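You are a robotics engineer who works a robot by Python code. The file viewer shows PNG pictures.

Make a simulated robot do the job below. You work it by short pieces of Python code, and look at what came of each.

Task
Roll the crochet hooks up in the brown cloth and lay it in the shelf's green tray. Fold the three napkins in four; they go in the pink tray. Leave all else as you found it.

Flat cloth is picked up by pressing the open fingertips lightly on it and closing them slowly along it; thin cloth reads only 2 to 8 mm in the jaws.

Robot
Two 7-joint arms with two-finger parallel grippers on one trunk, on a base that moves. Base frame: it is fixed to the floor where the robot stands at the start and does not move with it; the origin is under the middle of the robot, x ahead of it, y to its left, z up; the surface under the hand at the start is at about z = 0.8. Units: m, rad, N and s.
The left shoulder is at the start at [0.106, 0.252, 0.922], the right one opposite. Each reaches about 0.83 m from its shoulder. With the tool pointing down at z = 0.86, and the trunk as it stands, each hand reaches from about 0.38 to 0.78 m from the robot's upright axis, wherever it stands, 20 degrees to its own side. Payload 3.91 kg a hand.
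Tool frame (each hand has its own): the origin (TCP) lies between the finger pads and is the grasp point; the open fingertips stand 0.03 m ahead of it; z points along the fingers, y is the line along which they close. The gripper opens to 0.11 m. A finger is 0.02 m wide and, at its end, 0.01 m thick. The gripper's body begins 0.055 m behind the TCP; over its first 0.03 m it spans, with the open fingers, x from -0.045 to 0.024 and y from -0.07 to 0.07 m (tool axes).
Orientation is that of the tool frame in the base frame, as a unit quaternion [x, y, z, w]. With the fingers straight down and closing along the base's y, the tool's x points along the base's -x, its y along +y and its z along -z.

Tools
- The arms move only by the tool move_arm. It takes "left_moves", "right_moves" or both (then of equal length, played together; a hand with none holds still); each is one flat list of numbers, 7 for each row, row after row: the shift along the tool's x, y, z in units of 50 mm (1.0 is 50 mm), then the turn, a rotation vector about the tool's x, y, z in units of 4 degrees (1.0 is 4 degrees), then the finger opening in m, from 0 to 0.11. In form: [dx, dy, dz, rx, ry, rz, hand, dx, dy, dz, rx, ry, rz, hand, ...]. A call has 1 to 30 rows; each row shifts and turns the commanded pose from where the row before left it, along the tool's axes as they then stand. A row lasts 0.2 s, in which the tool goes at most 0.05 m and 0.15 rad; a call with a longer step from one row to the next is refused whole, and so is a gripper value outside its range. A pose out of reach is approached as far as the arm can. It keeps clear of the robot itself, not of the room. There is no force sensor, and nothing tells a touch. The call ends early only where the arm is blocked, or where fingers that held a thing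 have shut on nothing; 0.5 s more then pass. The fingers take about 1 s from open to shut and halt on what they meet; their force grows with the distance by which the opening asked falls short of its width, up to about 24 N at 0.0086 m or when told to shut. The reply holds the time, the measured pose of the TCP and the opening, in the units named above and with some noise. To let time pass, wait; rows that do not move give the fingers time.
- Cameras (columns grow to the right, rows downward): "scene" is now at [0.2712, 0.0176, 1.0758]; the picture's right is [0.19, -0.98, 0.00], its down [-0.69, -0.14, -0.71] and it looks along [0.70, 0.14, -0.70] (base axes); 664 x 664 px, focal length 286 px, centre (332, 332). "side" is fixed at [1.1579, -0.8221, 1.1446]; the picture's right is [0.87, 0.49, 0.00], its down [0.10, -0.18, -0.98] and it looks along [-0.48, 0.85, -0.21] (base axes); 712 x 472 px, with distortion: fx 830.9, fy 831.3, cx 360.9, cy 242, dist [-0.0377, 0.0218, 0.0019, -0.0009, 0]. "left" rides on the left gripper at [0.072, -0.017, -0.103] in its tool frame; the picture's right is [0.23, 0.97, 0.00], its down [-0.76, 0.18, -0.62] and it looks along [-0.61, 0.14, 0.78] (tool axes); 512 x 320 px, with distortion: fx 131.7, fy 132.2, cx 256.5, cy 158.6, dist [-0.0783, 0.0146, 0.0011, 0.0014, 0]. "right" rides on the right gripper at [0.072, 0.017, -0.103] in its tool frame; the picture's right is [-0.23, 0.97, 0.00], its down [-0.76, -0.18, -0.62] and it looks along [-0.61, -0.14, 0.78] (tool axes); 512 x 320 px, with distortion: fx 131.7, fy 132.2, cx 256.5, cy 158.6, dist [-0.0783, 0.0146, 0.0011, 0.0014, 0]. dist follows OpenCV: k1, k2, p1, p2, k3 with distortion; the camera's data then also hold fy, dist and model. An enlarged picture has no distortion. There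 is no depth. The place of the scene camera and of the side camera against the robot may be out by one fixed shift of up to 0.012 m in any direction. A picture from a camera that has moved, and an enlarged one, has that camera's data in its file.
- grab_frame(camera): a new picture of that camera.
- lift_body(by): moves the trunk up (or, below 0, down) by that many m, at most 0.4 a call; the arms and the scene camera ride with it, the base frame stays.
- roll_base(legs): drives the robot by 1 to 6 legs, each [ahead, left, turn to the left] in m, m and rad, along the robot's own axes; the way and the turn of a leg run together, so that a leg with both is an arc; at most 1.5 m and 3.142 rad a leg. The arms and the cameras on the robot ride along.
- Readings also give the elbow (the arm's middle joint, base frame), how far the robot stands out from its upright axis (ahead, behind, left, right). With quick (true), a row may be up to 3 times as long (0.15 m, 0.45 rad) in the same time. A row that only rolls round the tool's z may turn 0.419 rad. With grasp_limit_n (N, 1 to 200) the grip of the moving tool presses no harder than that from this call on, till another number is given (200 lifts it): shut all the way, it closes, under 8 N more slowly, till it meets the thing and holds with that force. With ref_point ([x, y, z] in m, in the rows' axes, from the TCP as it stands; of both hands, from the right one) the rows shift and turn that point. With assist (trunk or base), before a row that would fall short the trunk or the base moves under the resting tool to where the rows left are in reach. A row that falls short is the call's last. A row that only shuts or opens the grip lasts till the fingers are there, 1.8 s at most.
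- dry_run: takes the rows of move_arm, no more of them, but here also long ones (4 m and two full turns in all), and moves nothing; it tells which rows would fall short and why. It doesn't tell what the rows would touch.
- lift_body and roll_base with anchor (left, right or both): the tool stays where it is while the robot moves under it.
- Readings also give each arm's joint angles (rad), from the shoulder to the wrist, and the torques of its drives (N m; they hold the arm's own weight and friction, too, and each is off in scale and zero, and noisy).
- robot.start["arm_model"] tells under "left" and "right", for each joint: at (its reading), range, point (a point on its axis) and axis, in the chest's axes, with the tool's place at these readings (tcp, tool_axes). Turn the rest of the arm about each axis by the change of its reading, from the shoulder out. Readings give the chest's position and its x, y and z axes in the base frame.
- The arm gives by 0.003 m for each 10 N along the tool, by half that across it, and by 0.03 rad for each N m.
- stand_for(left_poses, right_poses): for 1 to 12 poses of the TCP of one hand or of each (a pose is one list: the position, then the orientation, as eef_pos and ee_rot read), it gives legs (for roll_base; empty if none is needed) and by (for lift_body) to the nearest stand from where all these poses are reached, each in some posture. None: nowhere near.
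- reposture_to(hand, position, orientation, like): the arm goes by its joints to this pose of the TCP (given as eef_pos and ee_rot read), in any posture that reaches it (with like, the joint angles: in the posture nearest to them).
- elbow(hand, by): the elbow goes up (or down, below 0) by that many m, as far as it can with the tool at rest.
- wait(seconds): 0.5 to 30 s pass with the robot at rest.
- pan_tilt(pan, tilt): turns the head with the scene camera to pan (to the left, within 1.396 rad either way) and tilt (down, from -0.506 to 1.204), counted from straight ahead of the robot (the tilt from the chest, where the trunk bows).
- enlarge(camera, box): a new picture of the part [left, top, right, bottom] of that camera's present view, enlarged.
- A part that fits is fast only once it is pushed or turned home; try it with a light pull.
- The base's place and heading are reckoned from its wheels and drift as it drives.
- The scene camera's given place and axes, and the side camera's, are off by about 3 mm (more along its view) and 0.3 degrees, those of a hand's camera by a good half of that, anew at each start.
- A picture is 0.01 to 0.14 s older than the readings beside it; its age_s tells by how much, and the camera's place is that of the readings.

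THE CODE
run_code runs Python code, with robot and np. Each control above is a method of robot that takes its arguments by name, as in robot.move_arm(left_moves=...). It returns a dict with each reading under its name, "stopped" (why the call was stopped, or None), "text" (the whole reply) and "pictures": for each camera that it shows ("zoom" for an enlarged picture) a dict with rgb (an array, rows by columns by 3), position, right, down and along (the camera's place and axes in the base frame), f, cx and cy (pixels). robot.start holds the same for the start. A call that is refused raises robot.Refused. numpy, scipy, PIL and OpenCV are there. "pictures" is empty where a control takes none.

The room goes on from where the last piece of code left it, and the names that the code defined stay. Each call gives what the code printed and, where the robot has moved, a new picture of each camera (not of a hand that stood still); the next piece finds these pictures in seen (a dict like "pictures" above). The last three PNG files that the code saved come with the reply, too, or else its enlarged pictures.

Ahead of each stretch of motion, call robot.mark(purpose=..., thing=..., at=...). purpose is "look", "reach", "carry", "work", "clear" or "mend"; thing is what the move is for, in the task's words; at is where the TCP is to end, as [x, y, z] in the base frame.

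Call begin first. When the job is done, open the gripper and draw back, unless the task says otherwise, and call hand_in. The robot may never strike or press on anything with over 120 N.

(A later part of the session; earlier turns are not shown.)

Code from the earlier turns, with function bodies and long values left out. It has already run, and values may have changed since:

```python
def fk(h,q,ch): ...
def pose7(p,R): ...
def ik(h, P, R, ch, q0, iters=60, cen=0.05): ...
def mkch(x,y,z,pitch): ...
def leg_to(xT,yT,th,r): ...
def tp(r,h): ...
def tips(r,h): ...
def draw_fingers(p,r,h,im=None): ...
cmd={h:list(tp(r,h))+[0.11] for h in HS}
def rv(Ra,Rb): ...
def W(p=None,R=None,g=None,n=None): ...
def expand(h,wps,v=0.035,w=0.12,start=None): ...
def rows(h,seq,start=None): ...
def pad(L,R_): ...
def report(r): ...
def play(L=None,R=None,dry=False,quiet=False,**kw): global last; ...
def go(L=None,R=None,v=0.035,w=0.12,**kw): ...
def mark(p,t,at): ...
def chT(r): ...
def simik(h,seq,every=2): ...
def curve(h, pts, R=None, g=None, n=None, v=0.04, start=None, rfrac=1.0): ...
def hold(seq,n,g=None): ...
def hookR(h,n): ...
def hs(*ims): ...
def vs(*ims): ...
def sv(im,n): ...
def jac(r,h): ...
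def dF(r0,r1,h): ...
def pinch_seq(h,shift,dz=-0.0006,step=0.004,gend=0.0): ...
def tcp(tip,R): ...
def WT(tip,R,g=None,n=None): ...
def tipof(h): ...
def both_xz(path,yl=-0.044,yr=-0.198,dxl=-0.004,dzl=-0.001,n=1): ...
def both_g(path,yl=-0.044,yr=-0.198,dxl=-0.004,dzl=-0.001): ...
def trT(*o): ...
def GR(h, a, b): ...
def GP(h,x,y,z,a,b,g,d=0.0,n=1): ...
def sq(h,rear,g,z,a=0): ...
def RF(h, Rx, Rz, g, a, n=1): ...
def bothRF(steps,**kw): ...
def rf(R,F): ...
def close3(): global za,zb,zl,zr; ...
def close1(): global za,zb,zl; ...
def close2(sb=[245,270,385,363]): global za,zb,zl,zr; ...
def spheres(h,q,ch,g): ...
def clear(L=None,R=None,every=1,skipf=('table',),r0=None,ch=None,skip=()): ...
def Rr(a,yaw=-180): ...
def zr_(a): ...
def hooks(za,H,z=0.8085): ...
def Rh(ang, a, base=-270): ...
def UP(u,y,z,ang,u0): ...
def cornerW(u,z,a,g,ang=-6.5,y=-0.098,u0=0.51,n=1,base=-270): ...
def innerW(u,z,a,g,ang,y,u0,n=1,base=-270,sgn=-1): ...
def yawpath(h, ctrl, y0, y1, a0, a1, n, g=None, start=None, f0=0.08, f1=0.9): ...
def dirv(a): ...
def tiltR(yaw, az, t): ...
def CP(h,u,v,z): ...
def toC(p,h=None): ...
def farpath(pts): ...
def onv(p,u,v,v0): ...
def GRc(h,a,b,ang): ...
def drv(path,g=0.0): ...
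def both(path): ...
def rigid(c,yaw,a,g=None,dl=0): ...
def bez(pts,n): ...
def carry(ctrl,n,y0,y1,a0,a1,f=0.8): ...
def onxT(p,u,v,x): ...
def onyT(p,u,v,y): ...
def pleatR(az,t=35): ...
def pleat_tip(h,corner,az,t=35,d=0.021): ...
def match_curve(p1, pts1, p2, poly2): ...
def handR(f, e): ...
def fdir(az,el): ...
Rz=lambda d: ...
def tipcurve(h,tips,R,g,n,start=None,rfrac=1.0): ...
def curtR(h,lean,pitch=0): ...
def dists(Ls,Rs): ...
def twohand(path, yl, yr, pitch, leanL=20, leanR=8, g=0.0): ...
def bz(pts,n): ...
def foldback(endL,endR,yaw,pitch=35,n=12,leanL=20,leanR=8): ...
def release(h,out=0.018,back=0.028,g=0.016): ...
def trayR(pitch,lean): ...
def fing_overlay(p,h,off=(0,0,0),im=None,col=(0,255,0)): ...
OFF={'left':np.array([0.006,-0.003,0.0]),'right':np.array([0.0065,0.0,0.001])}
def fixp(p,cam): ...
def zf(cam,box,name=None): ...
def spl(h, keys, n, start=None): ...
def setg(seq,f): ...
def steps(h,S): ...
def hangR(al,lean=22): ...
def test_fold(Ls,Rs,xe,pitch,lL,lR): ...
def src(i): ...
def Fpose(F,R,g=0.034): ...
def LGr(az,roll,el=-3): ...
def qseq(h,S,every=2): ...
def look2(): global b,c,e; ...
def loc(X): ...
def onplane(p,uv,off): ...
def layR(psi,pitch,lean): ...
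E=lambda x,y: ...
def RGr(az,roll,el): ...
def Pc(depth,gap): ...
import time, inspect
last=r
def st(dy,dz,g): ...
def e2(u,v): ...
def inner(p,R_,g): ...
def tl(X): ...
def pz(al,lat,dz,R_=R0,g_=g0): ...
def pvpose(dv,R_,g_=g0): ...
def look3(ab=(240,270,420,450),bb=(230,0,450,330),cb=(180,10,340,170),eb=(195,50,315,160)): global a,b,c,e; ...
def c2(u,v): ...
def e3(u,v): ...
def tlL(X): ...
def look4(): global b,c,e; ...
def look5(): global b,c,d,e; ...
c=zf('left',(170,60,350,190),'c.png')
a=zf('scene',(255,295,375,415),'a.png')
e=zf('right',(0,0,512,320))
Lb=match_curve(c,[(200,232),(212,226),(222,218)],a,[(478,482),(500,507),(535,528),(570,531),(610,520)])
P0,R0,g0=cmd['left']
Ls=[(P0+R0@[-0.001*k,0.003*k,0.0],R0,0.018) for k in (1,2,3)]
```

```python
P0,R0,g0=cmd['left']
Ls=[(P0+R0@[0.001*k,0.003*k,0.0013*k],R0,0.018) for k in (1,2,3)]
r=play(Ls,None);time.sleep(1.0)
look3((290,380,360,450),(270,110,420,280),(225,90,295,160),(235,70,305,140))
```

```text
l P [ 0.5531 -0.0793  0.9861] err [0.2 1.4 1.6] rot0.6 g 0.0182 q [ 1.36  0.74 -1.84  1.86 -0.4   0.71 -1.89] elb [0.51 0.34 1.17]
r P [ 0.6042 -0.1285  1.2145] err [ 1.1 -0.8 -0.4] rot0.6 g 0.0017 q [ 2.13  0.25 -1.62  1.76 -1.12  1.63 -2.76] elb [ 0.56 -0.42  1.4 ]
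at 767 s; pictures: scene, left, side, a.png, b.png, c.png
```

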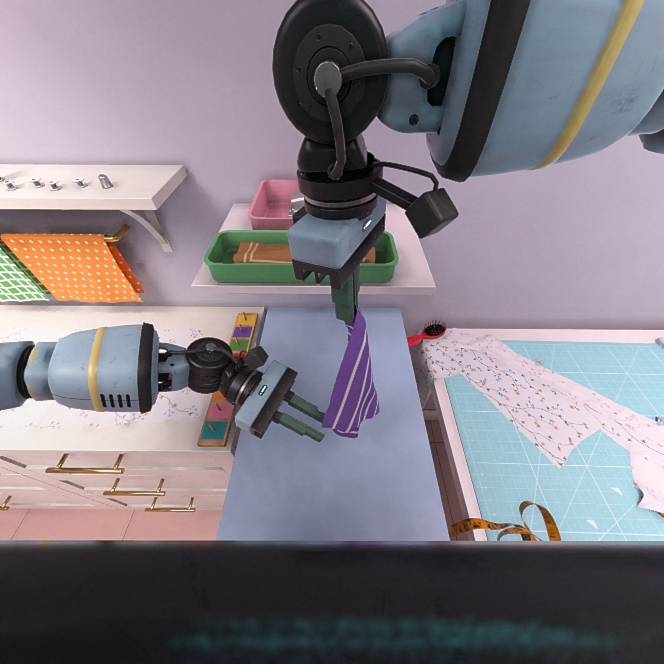

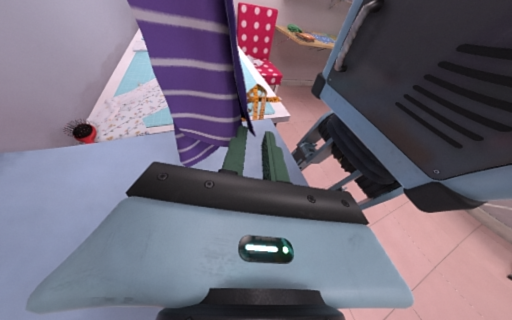

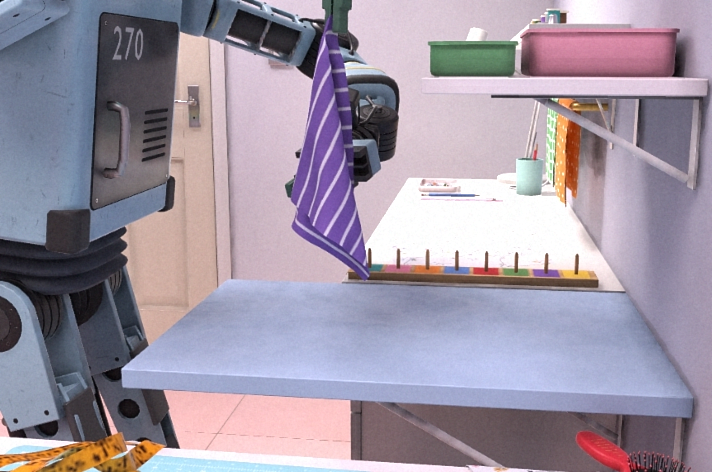

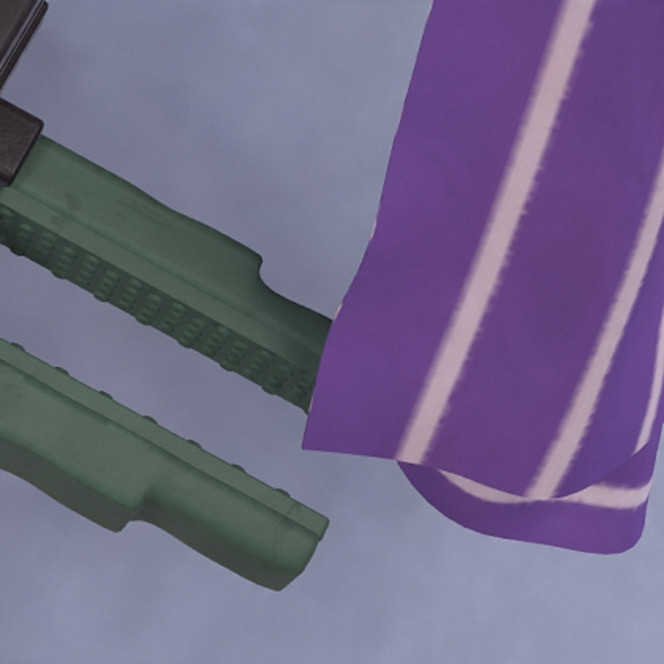

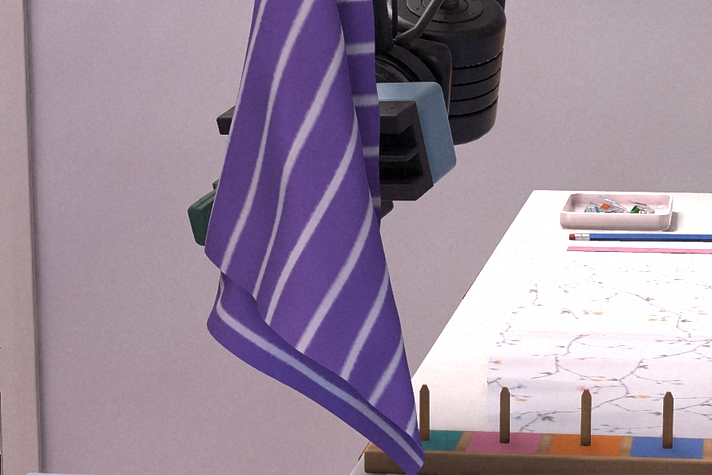

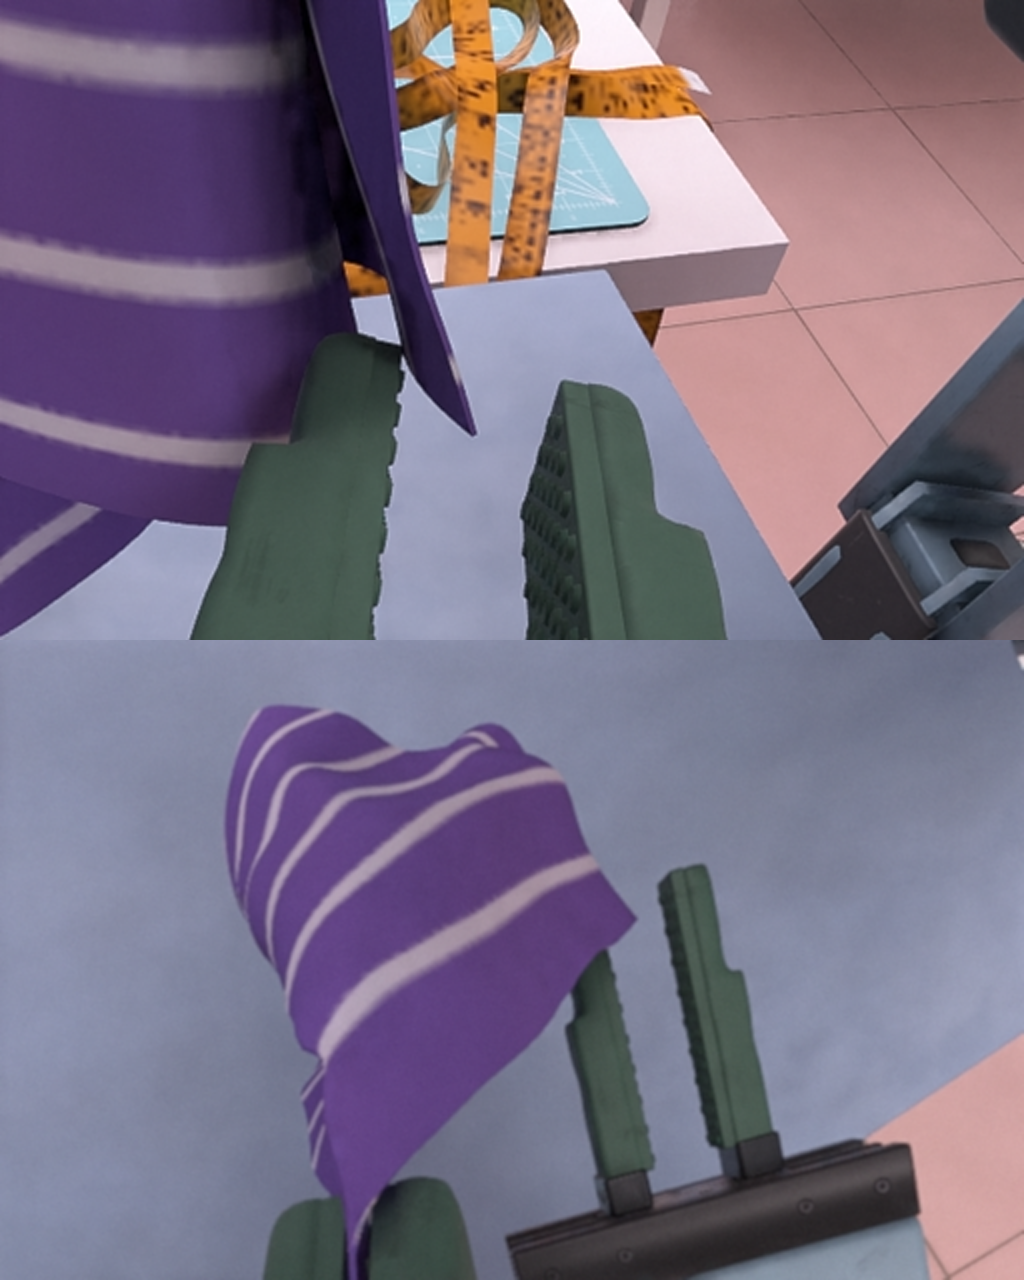

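```python
P,R=tp(last,'left')
for k,v in {'B':[(a,303,448),c2(474,434)],'B3':[(a,303,448),e3(636,918)],'s1':[(a,410,461),e3(596,862)]}.items():
    X,er=trT(*v);print(k,X,er,tlL(X))
P0,R0,g0=cmd['left'];pv=P0+R0@[0,-g0/2,0.03]
Ls=[]
for k in (0.2,0.45,0.75,1.0):
    R_=LGr(-114+20*k,-4+10*k,-17);Ls.append((pv+k*(0.015*fdir(-80,-12))-R_@[0,-g0/2,0.03],R_,g0))
steps('left',Ls);clear(Ls,None)
r=play(Ls,None);time.sleep(1.0)
look3((290,380,360,450),(270,110,420,280),(225,90,295,160),(235,70,305,140))
```

```text
B [ 0.5406 -0.0956  0.9866] [0.0003, 0.0003] [ 0.0062 -0.0022  0.0193]
B3 [ 0.543  -0.0962  0.9789] [0.0013, 0.0013] [-0.0015 -0.0042  0.0212]
s1 [ 0.5434 -0.1143  0.9732] [0.0008, 0.0008] [-0.0028 -0.0117  0.0385]
left max step 0.005 rot 0.129
{} jointmargin {'left': np.float64(0.43)}
l P [ 0.5454 -0.0946  0.9849] err [0.4 1.5 2.1] rot0.5 g 0.0182 q [ 1.3   0.82 -1.86  2.09 -0.36  0.22 -1.73] elb [0.49 0.36 1.16]
r P [ 0.6042 -0.1284  1.2145] err [ 1.  -0.7 -0.4] rot0.6 g 0.0017 q [ 2.13  0.25 -1.62  1.76 -1.12  1.63 -2.76] elb [ 0.56 -0.42  1.4 ]
at 768 s; pictures: scene, left, side, a.png, b.png, c.png
```

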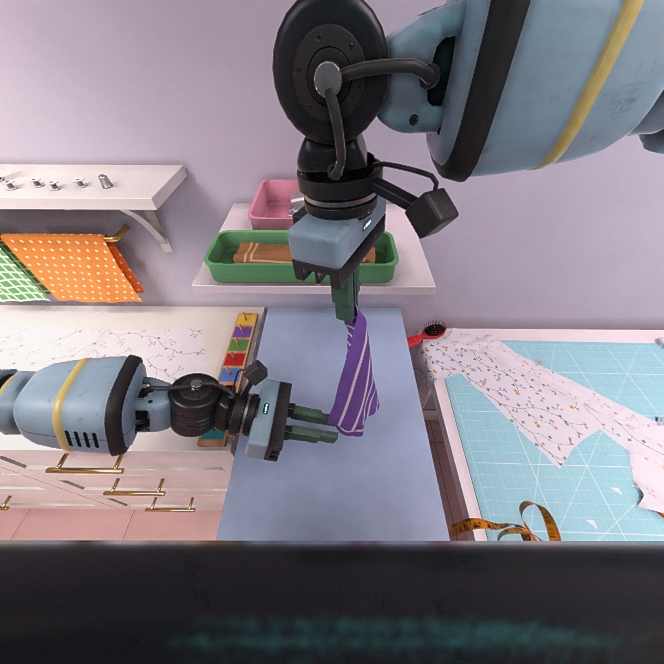

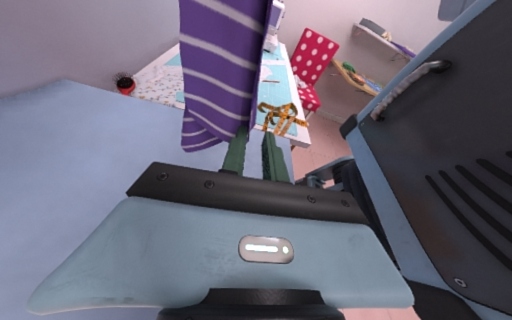

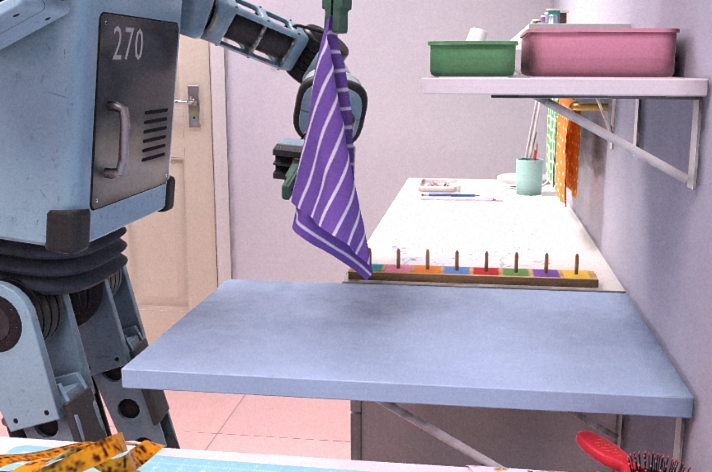

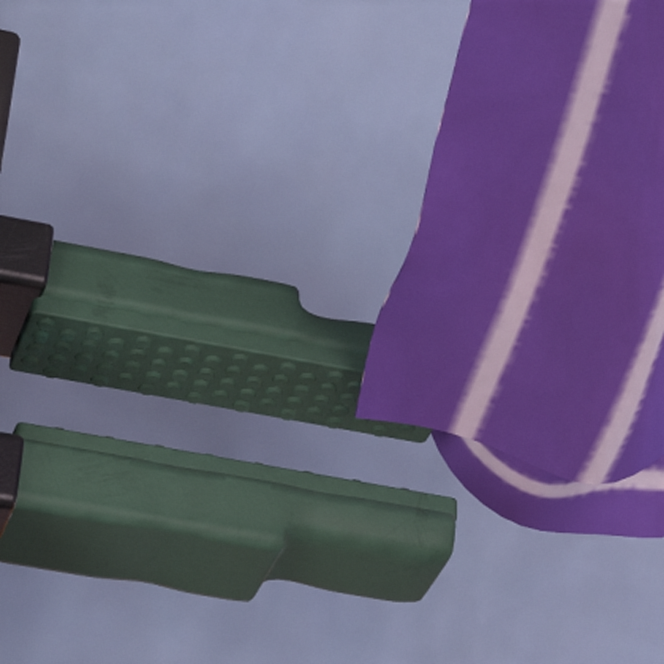

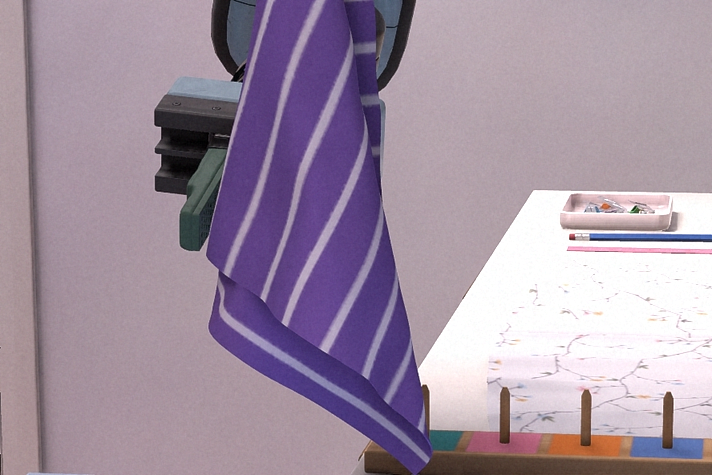

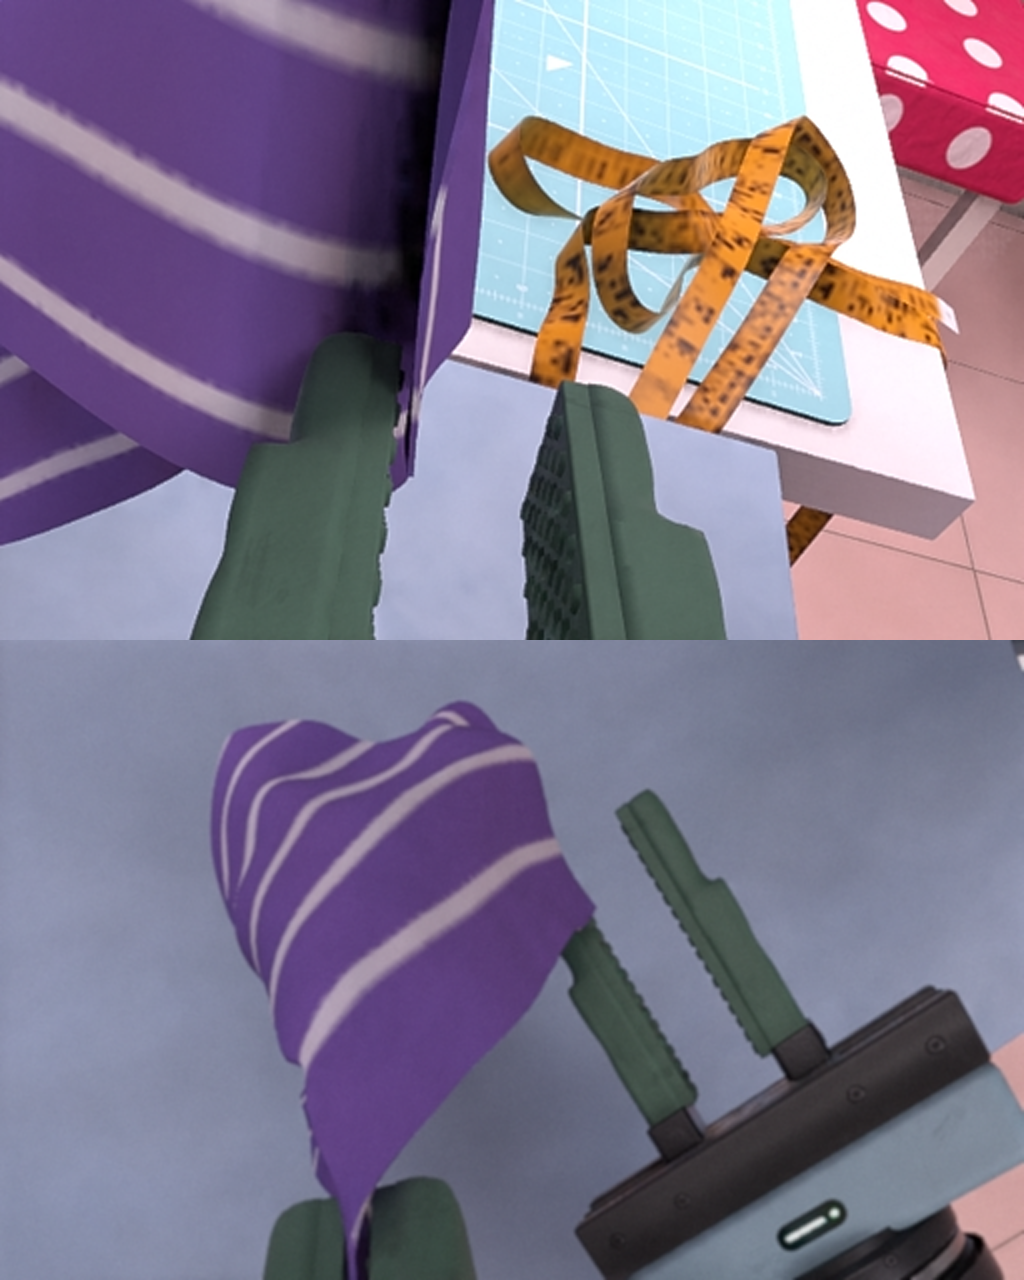

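```python
import time,inspect
P,R=tp(last,'left')
X,er=trT((a,357,418),c2(412,476),e3(595,910));print(X,er,tlL(X))
X,er=trT((a,357,418),c2(412,476));print(X,er,tlL(X))
X,er=trT(c2(412,476),e3(595,910));print(X,er,tlL(X))
print(cmd['left'],P,R)
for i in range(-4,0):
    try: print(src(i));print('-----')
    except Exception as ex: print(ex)
```

```text
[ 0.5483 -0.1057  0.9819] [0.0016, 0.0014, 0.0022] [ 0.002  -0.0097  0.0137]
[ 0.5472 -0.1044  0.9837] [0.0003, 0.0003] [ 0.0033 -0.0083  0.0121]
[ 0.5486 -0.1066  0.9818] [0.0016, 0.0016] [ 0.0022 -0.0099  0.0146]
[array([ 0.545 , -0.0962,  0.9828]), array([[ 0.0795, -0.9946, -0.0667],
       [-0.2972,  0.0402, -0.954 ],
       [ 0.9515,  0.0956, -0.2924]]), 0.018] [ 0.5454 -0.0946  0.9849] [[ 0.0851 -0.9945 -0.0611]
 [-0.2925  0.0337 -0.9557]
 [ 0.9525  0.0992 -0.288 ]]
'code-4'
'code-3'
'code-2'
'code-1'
at 768 s; pictures: none, as the robot has not moved
```

View a.png

```text
The path a.png is not an absolute path, it should start with `/`. Maybe you meant /a.png?
```

```python
import os
print(os.getcwd())
look3((270,300,390,420),(230,0,450,330),(180,10,340,170),(195,50,315,160))
```

```text
/workdir/runs/start0
at 768 s; pictures: a.png, b.png, c.png
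```

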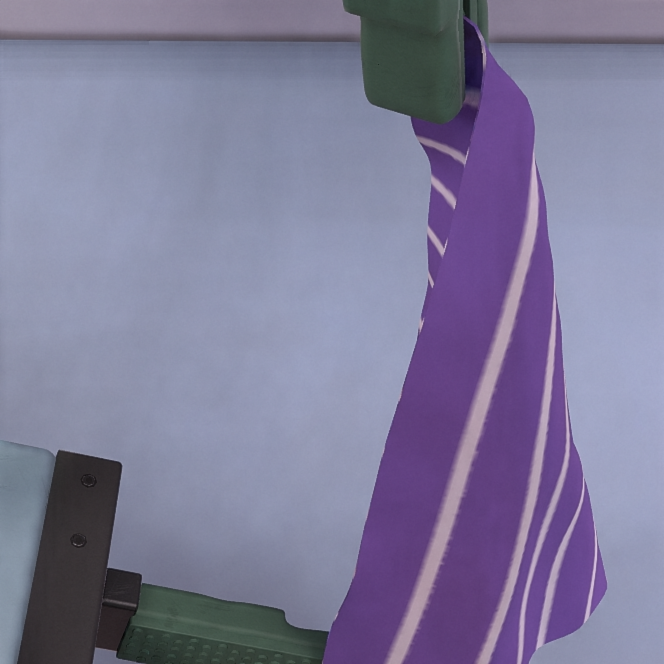

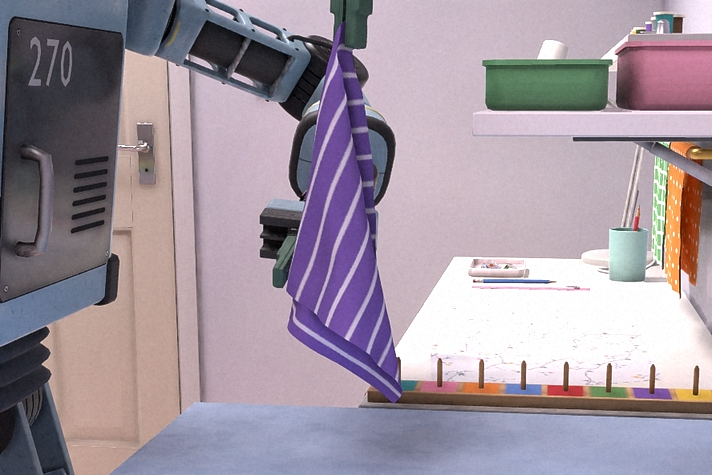

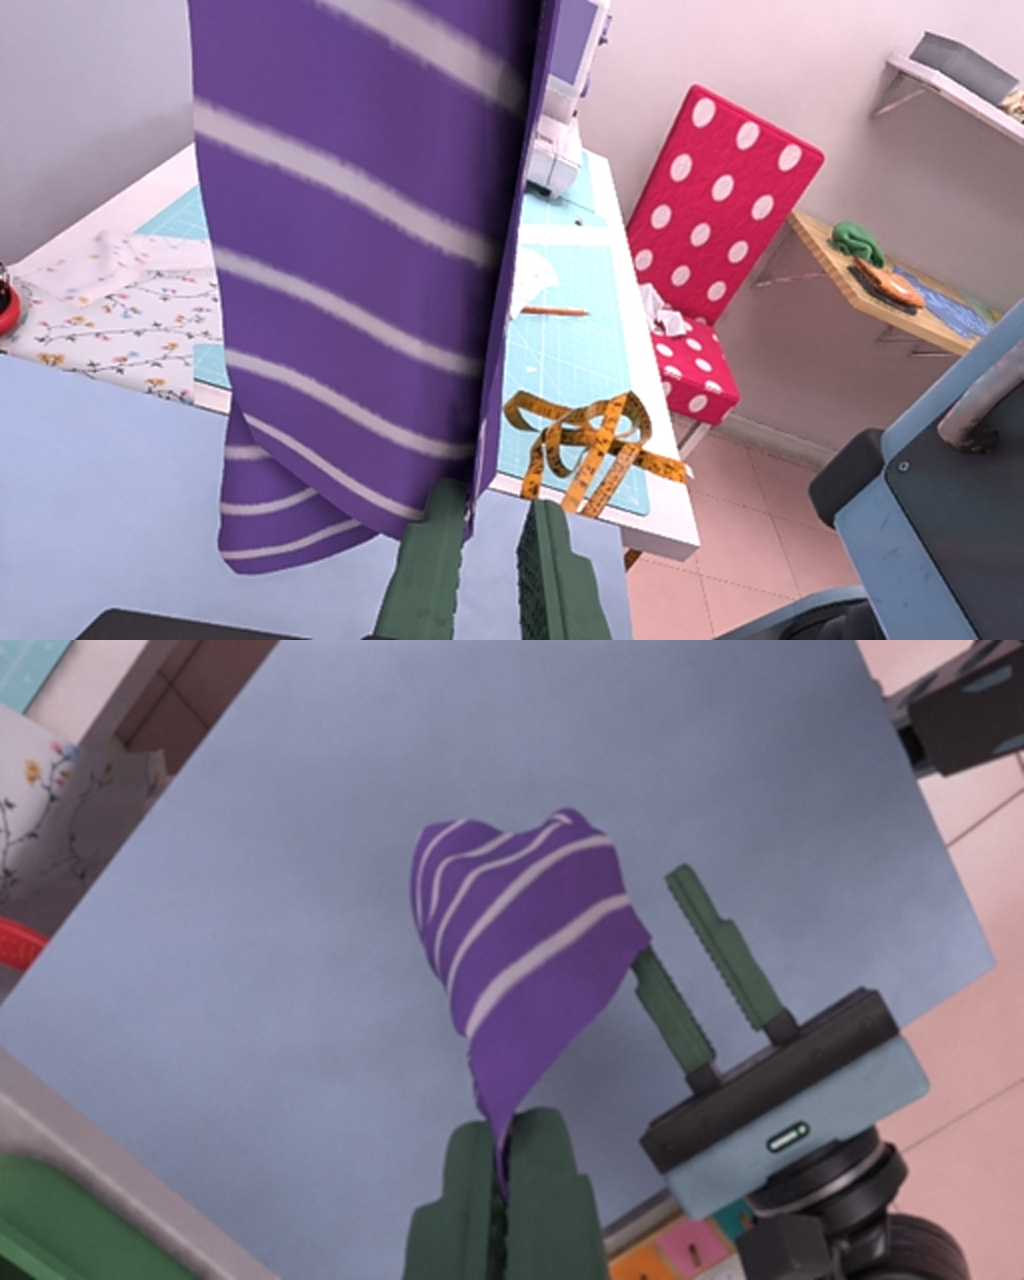

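```python
look3((290,375,370,455),(230,0,450,330),(215,110,305,166),(240,75,300,113))
print(c['rgb'].shape,e['rgb'].shape)
```

```text
(320, 512, 3) (320, 512, 3)
at 768 s; pictures: a.png, b.png, c.png
```

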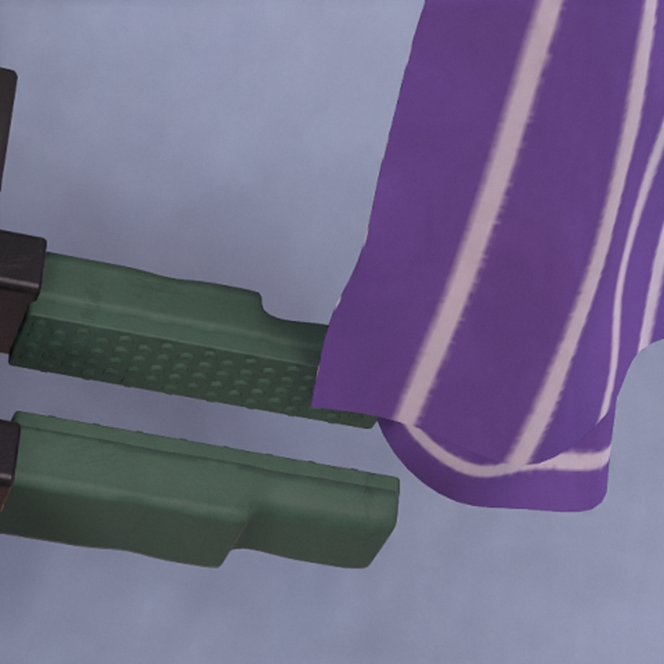

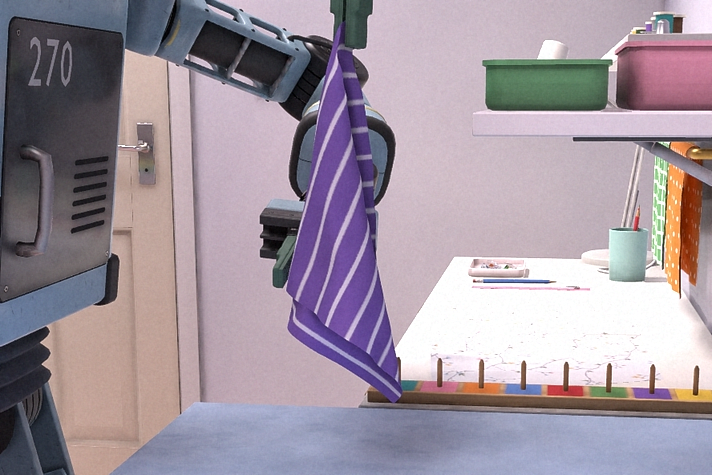

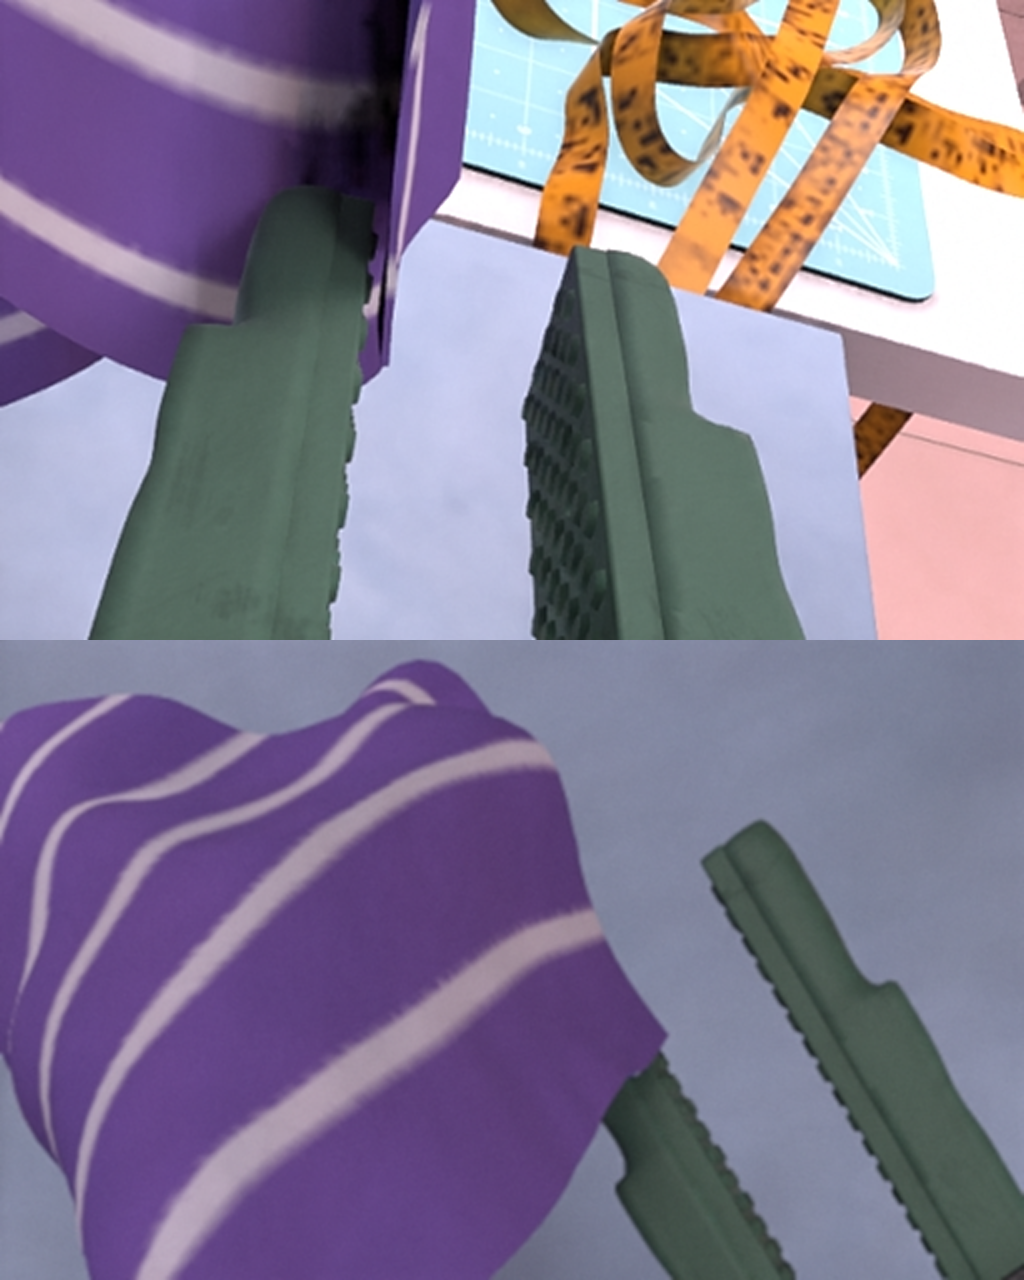

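```python
P,R=tp(last,'left')
for o in [((a,313,407),c2(388,366),e3(668,1035)),((a,313,407),c2(388,366)),((a,313,407),e3(668,1035))]:
    X,er=trT(*o);print(X,er,tlL(X))
# near pad top tip corner
X,er=trT((a,398,477),c2(576,247));print('near pad tip top',X,er,tlL(X))
X,er=trT((a,398,477),c2(576,247),e3(702,860));print('near pad tip top',X,er,tlL(X))
print(last['left_grip_width'])
im=fing_overlay(a,'left',OFF['left']);sv(im,'a.png')
```

```text
[ 0.5481 -0.1057  0.9819] [0.0014, 0.0012, 0.0019] [ 0.002  -0.0094  0.0138]
[ 0.5471 -0.1045  0.9837] [0.0002, 0.0002] [ 0.0032 -0.0083  0.0122]
[ 0.5497 -0.1051  0.9765] [0.0009, 0.0009] [-0.0032 -0.0115  0.0146]
near pad tip top [ 0.5309 -0.1207  0.989 ] [0.0001, 0.0001] [0.0117 0.0079 0.0272]
near pad tip top [ 0.5317 -0.1224  0.9872] [0.0015, 0.0014, 0.0022] [0.0106 0.0069 0.0292]
0.0182
at 768 s; pictures: a.png
```

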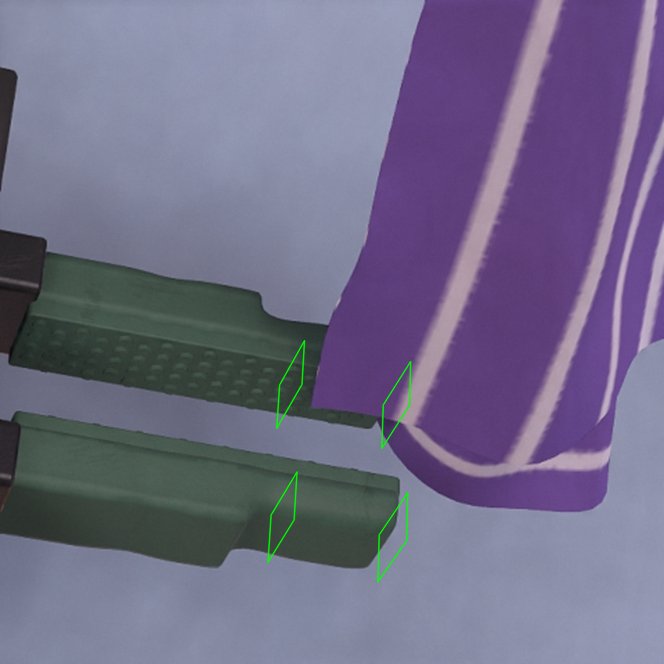

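```python
P0,R0,g0=cmd['left']
mark('reach','purple napkin corner',P0+R0@[0.006,-0.005,0.003])
L=[(P0+R0@[0.003,0.0005,0.0015],R0,0.018),(P0+R0@[0.006,0.0005,0.003],R0,0.018),(P0+R0@[0.006,-0.002,0.003],R0,0.011),(P0+R0@[0.006,-0.005,0.003],R0,0.0),(P0+R0@[0.006,-0.0055,0.003],R0,0.0),(P0+R0@[0.006,-0.0055,0.003],R0,0.0)]
play(L,None)
time.sleep(1)
look3((290,375,370,455),(230,0,450,330),(215,110,305,166),(240,75,300,113))
```

```text
l P [ 0.5506 -0.1002  0.9891] err [-0.1  0.8  2. ] rot0.5 g 0.0017 q [ 1.31  0.8  -1.86  2.08 -0.36  0.23 -1.71] elb [0.49 0.36 1.16]
r P [ 0.6042 -0.1285  1.2145] err [ 1.1 -0.8 -0.4] rot0.6 g 0.0017 q [ 2.13  0.25 -1.62  1.76 -1.12  1.63 -2.76] elb [ 0.56 -0.42  1.4 ]
at 769 s; pictures: scene, left, side, a.png, b.png, c.png
```

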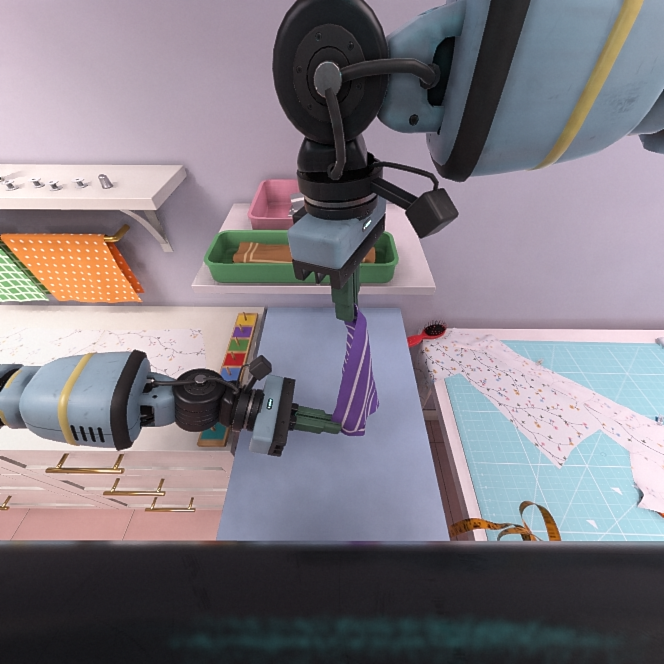

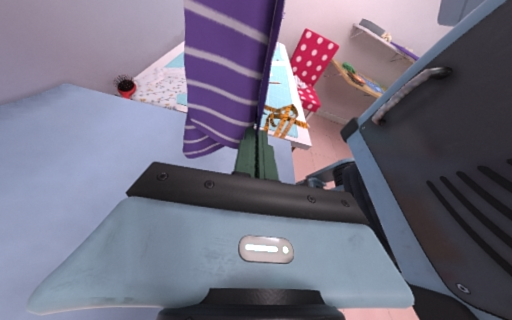

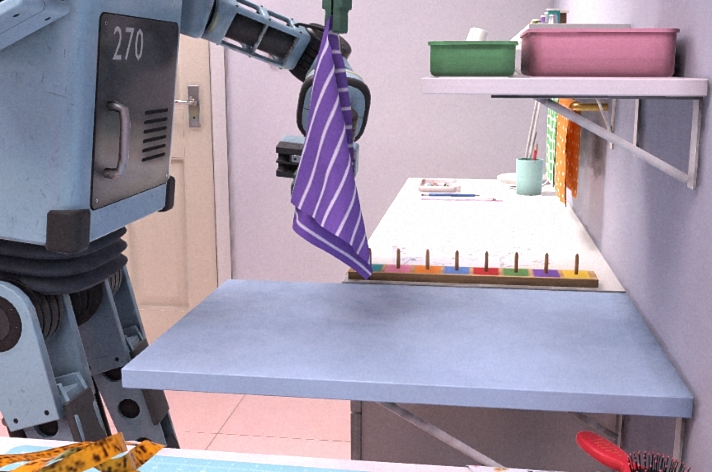

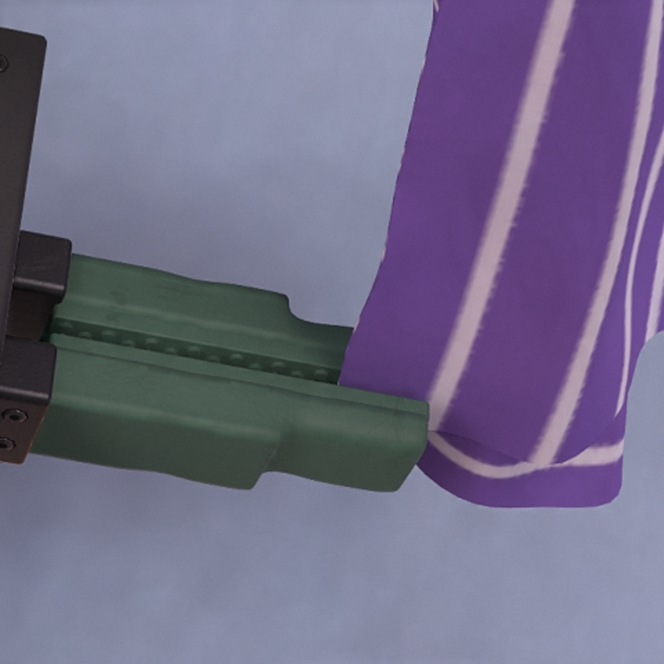

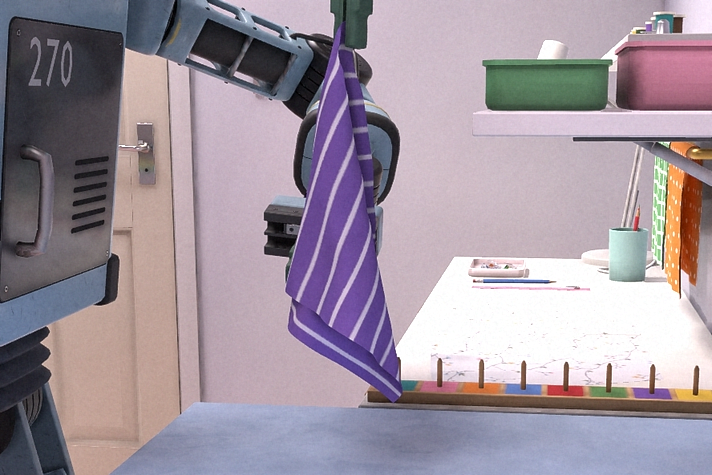

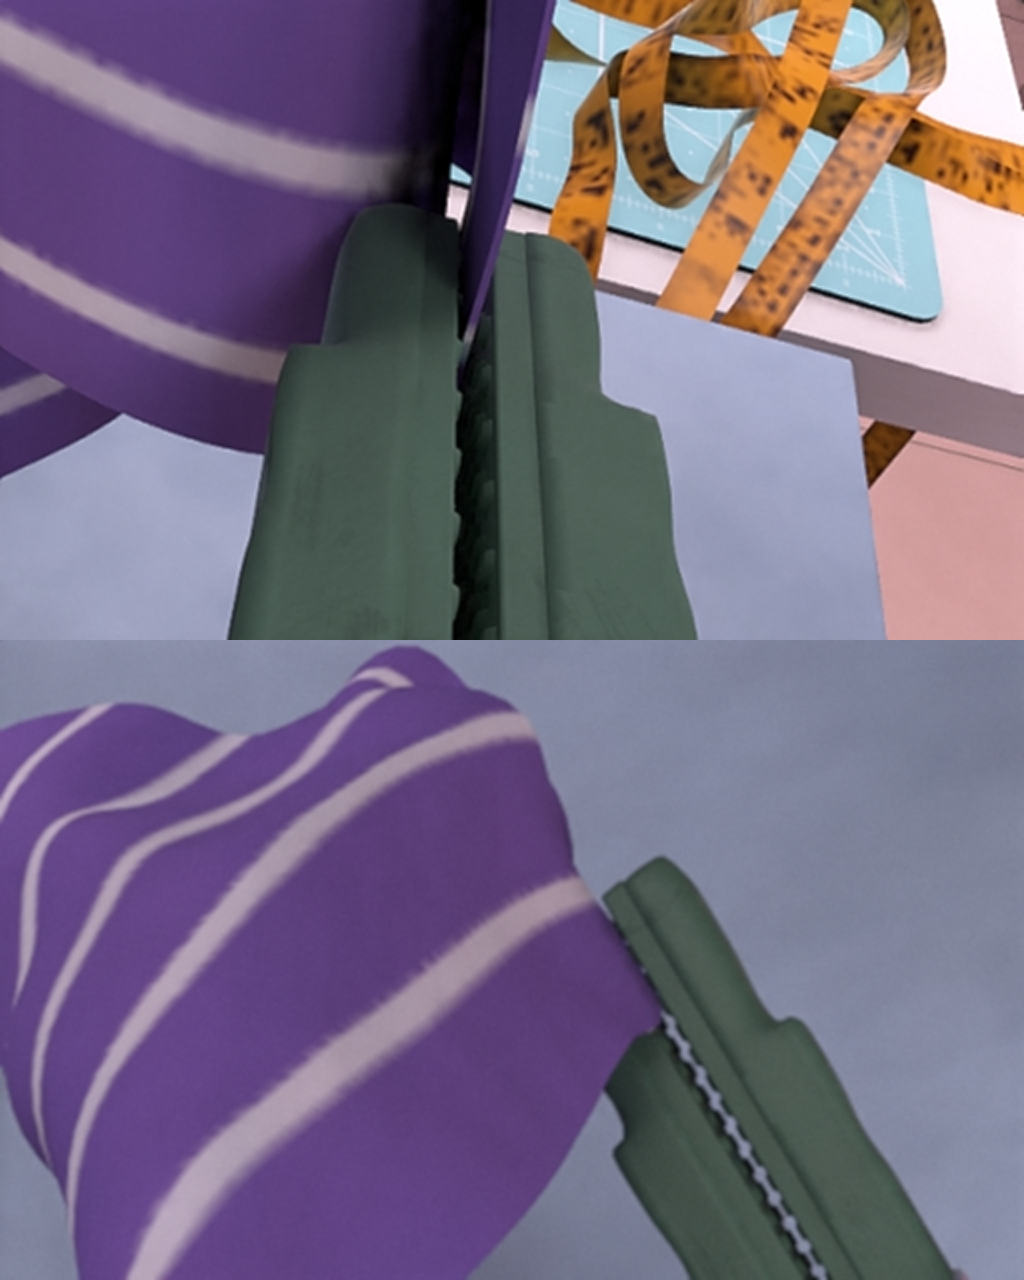

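```python
Rs=spl('right',[(10,(0.598,-0.15,1.167),hangR(190,2)),(20,(0.578,-0.19,1.115),hangR(135,7)),(28,(0.563,-0.213,1.07),curtR('right',12))],28)
Ls=spl('left',[(9,(0.562,-0.088,0.982),LGr(-92,2,-24)),(17,(0.565,-0.05,1.01),LGr(-90,0,-48)),(28,(0.565,-0.015,1.07),curtR('left',5))],28)
dists(Ls,Rs);steps('left',Ls) if False else None
play(Ls,Rs,dry=True)
print(clear(Ls,Rs))
```

```text
[0.212 0.211 0.21  0.209 0.207 0.206 0.204 0.203 0.201 0.198 0.196 0.193 0.19  0.187 0.184 0.181 0.179 0.177 0.176 0.176 0.176 0.178 0.18  0.183
 0.187 0.191 0.195 0.198]
28 rows: every row is in reach
{} jointmargin {'left': np.float64(0.2), 'right': np.float64(0.23)}
{'left': array([ 1.8512,  0.6279, -1.6405,  2.2325, -1.4549,  1.4235,  0.0221]), 'right': array([ 1.8749,  0.733 , -1.6806,  2.286 , -1.4527,  1.2826, -0.0268])}
at 769 s; pictures: scene, side
```

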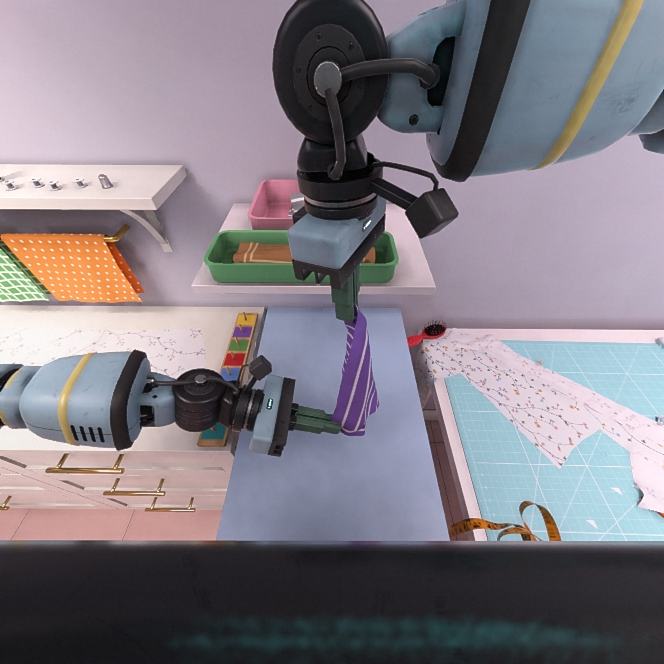

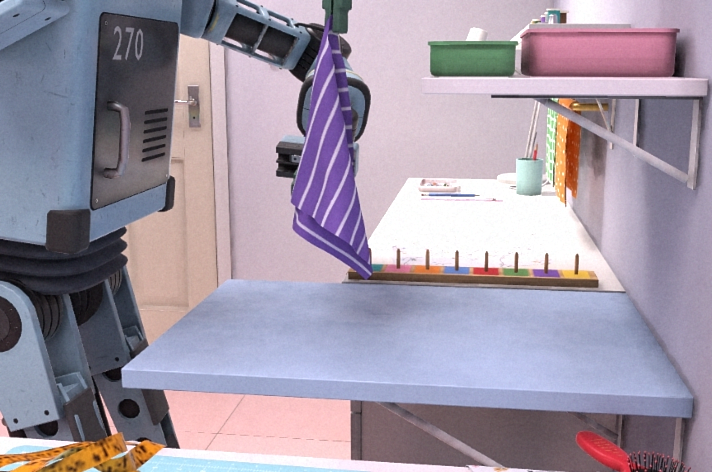

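```python
Rs=spl('right',[(10,(0.598,-0.152,1.175),hangR(190,2)),(20,(0.578,-0.195,1.125),hangR(135,7)),(28,(0.563,-0.213,1.07),curtR('right',12))],28)
Ls=spl('left',[(9,(0.562,-0.08,0.992),LGr(-92,2,-24)),(17,(0.565,-0.038,1.027),LGr(-90,0,-48)),(28,(0.565,-0.015,1.07),curtR('left',5))],28)
dists(Ls,Rs);steps('left',Ls);steps('right',Rs)
mark('work','purple napkin',(0.565,-0.015,1.10))
play(Ls,Rs)
time.sleep(2)
look3((220,280,460,520),(200,80,480,330),(150,10,370,170),(140,10,360,170))
```

```text
[0.212 0.211 0.209 0.208 0.207 0.205 0.204 0.203 0.201 0.199 0.197 0.195 0.193 0.192 0.19  0.189 0.188 0.187 0.187 0.187 0.187 0.187 0.188 0.19
 0.191 0.194 0.196 0.198]
left max step 0.007 rot 0.061
right max step 0.009 rot 0.099
l P [ 0.5648 -0.0108  1.1009] err [-0.2  1.6  1. ] rot0.4 g 0.0017 q [ 2.52  0.36 -2.35  2.23 -1.04  0.77 -0.22] elb [0.49 0.24 1.48]
r P [ 0.5651 -0.2214  1.0986] err [ 2.1 -2.2 -0.7] rot0.7 g 0.0017 q [ 2.32  0.61 -2.17  2.28 -1.26  0.89 -0.14] elb [ 0.5  -0.53  1.42]
at 776 s; pictures: scene, right, left, side, a.png, b.png, c.png
```

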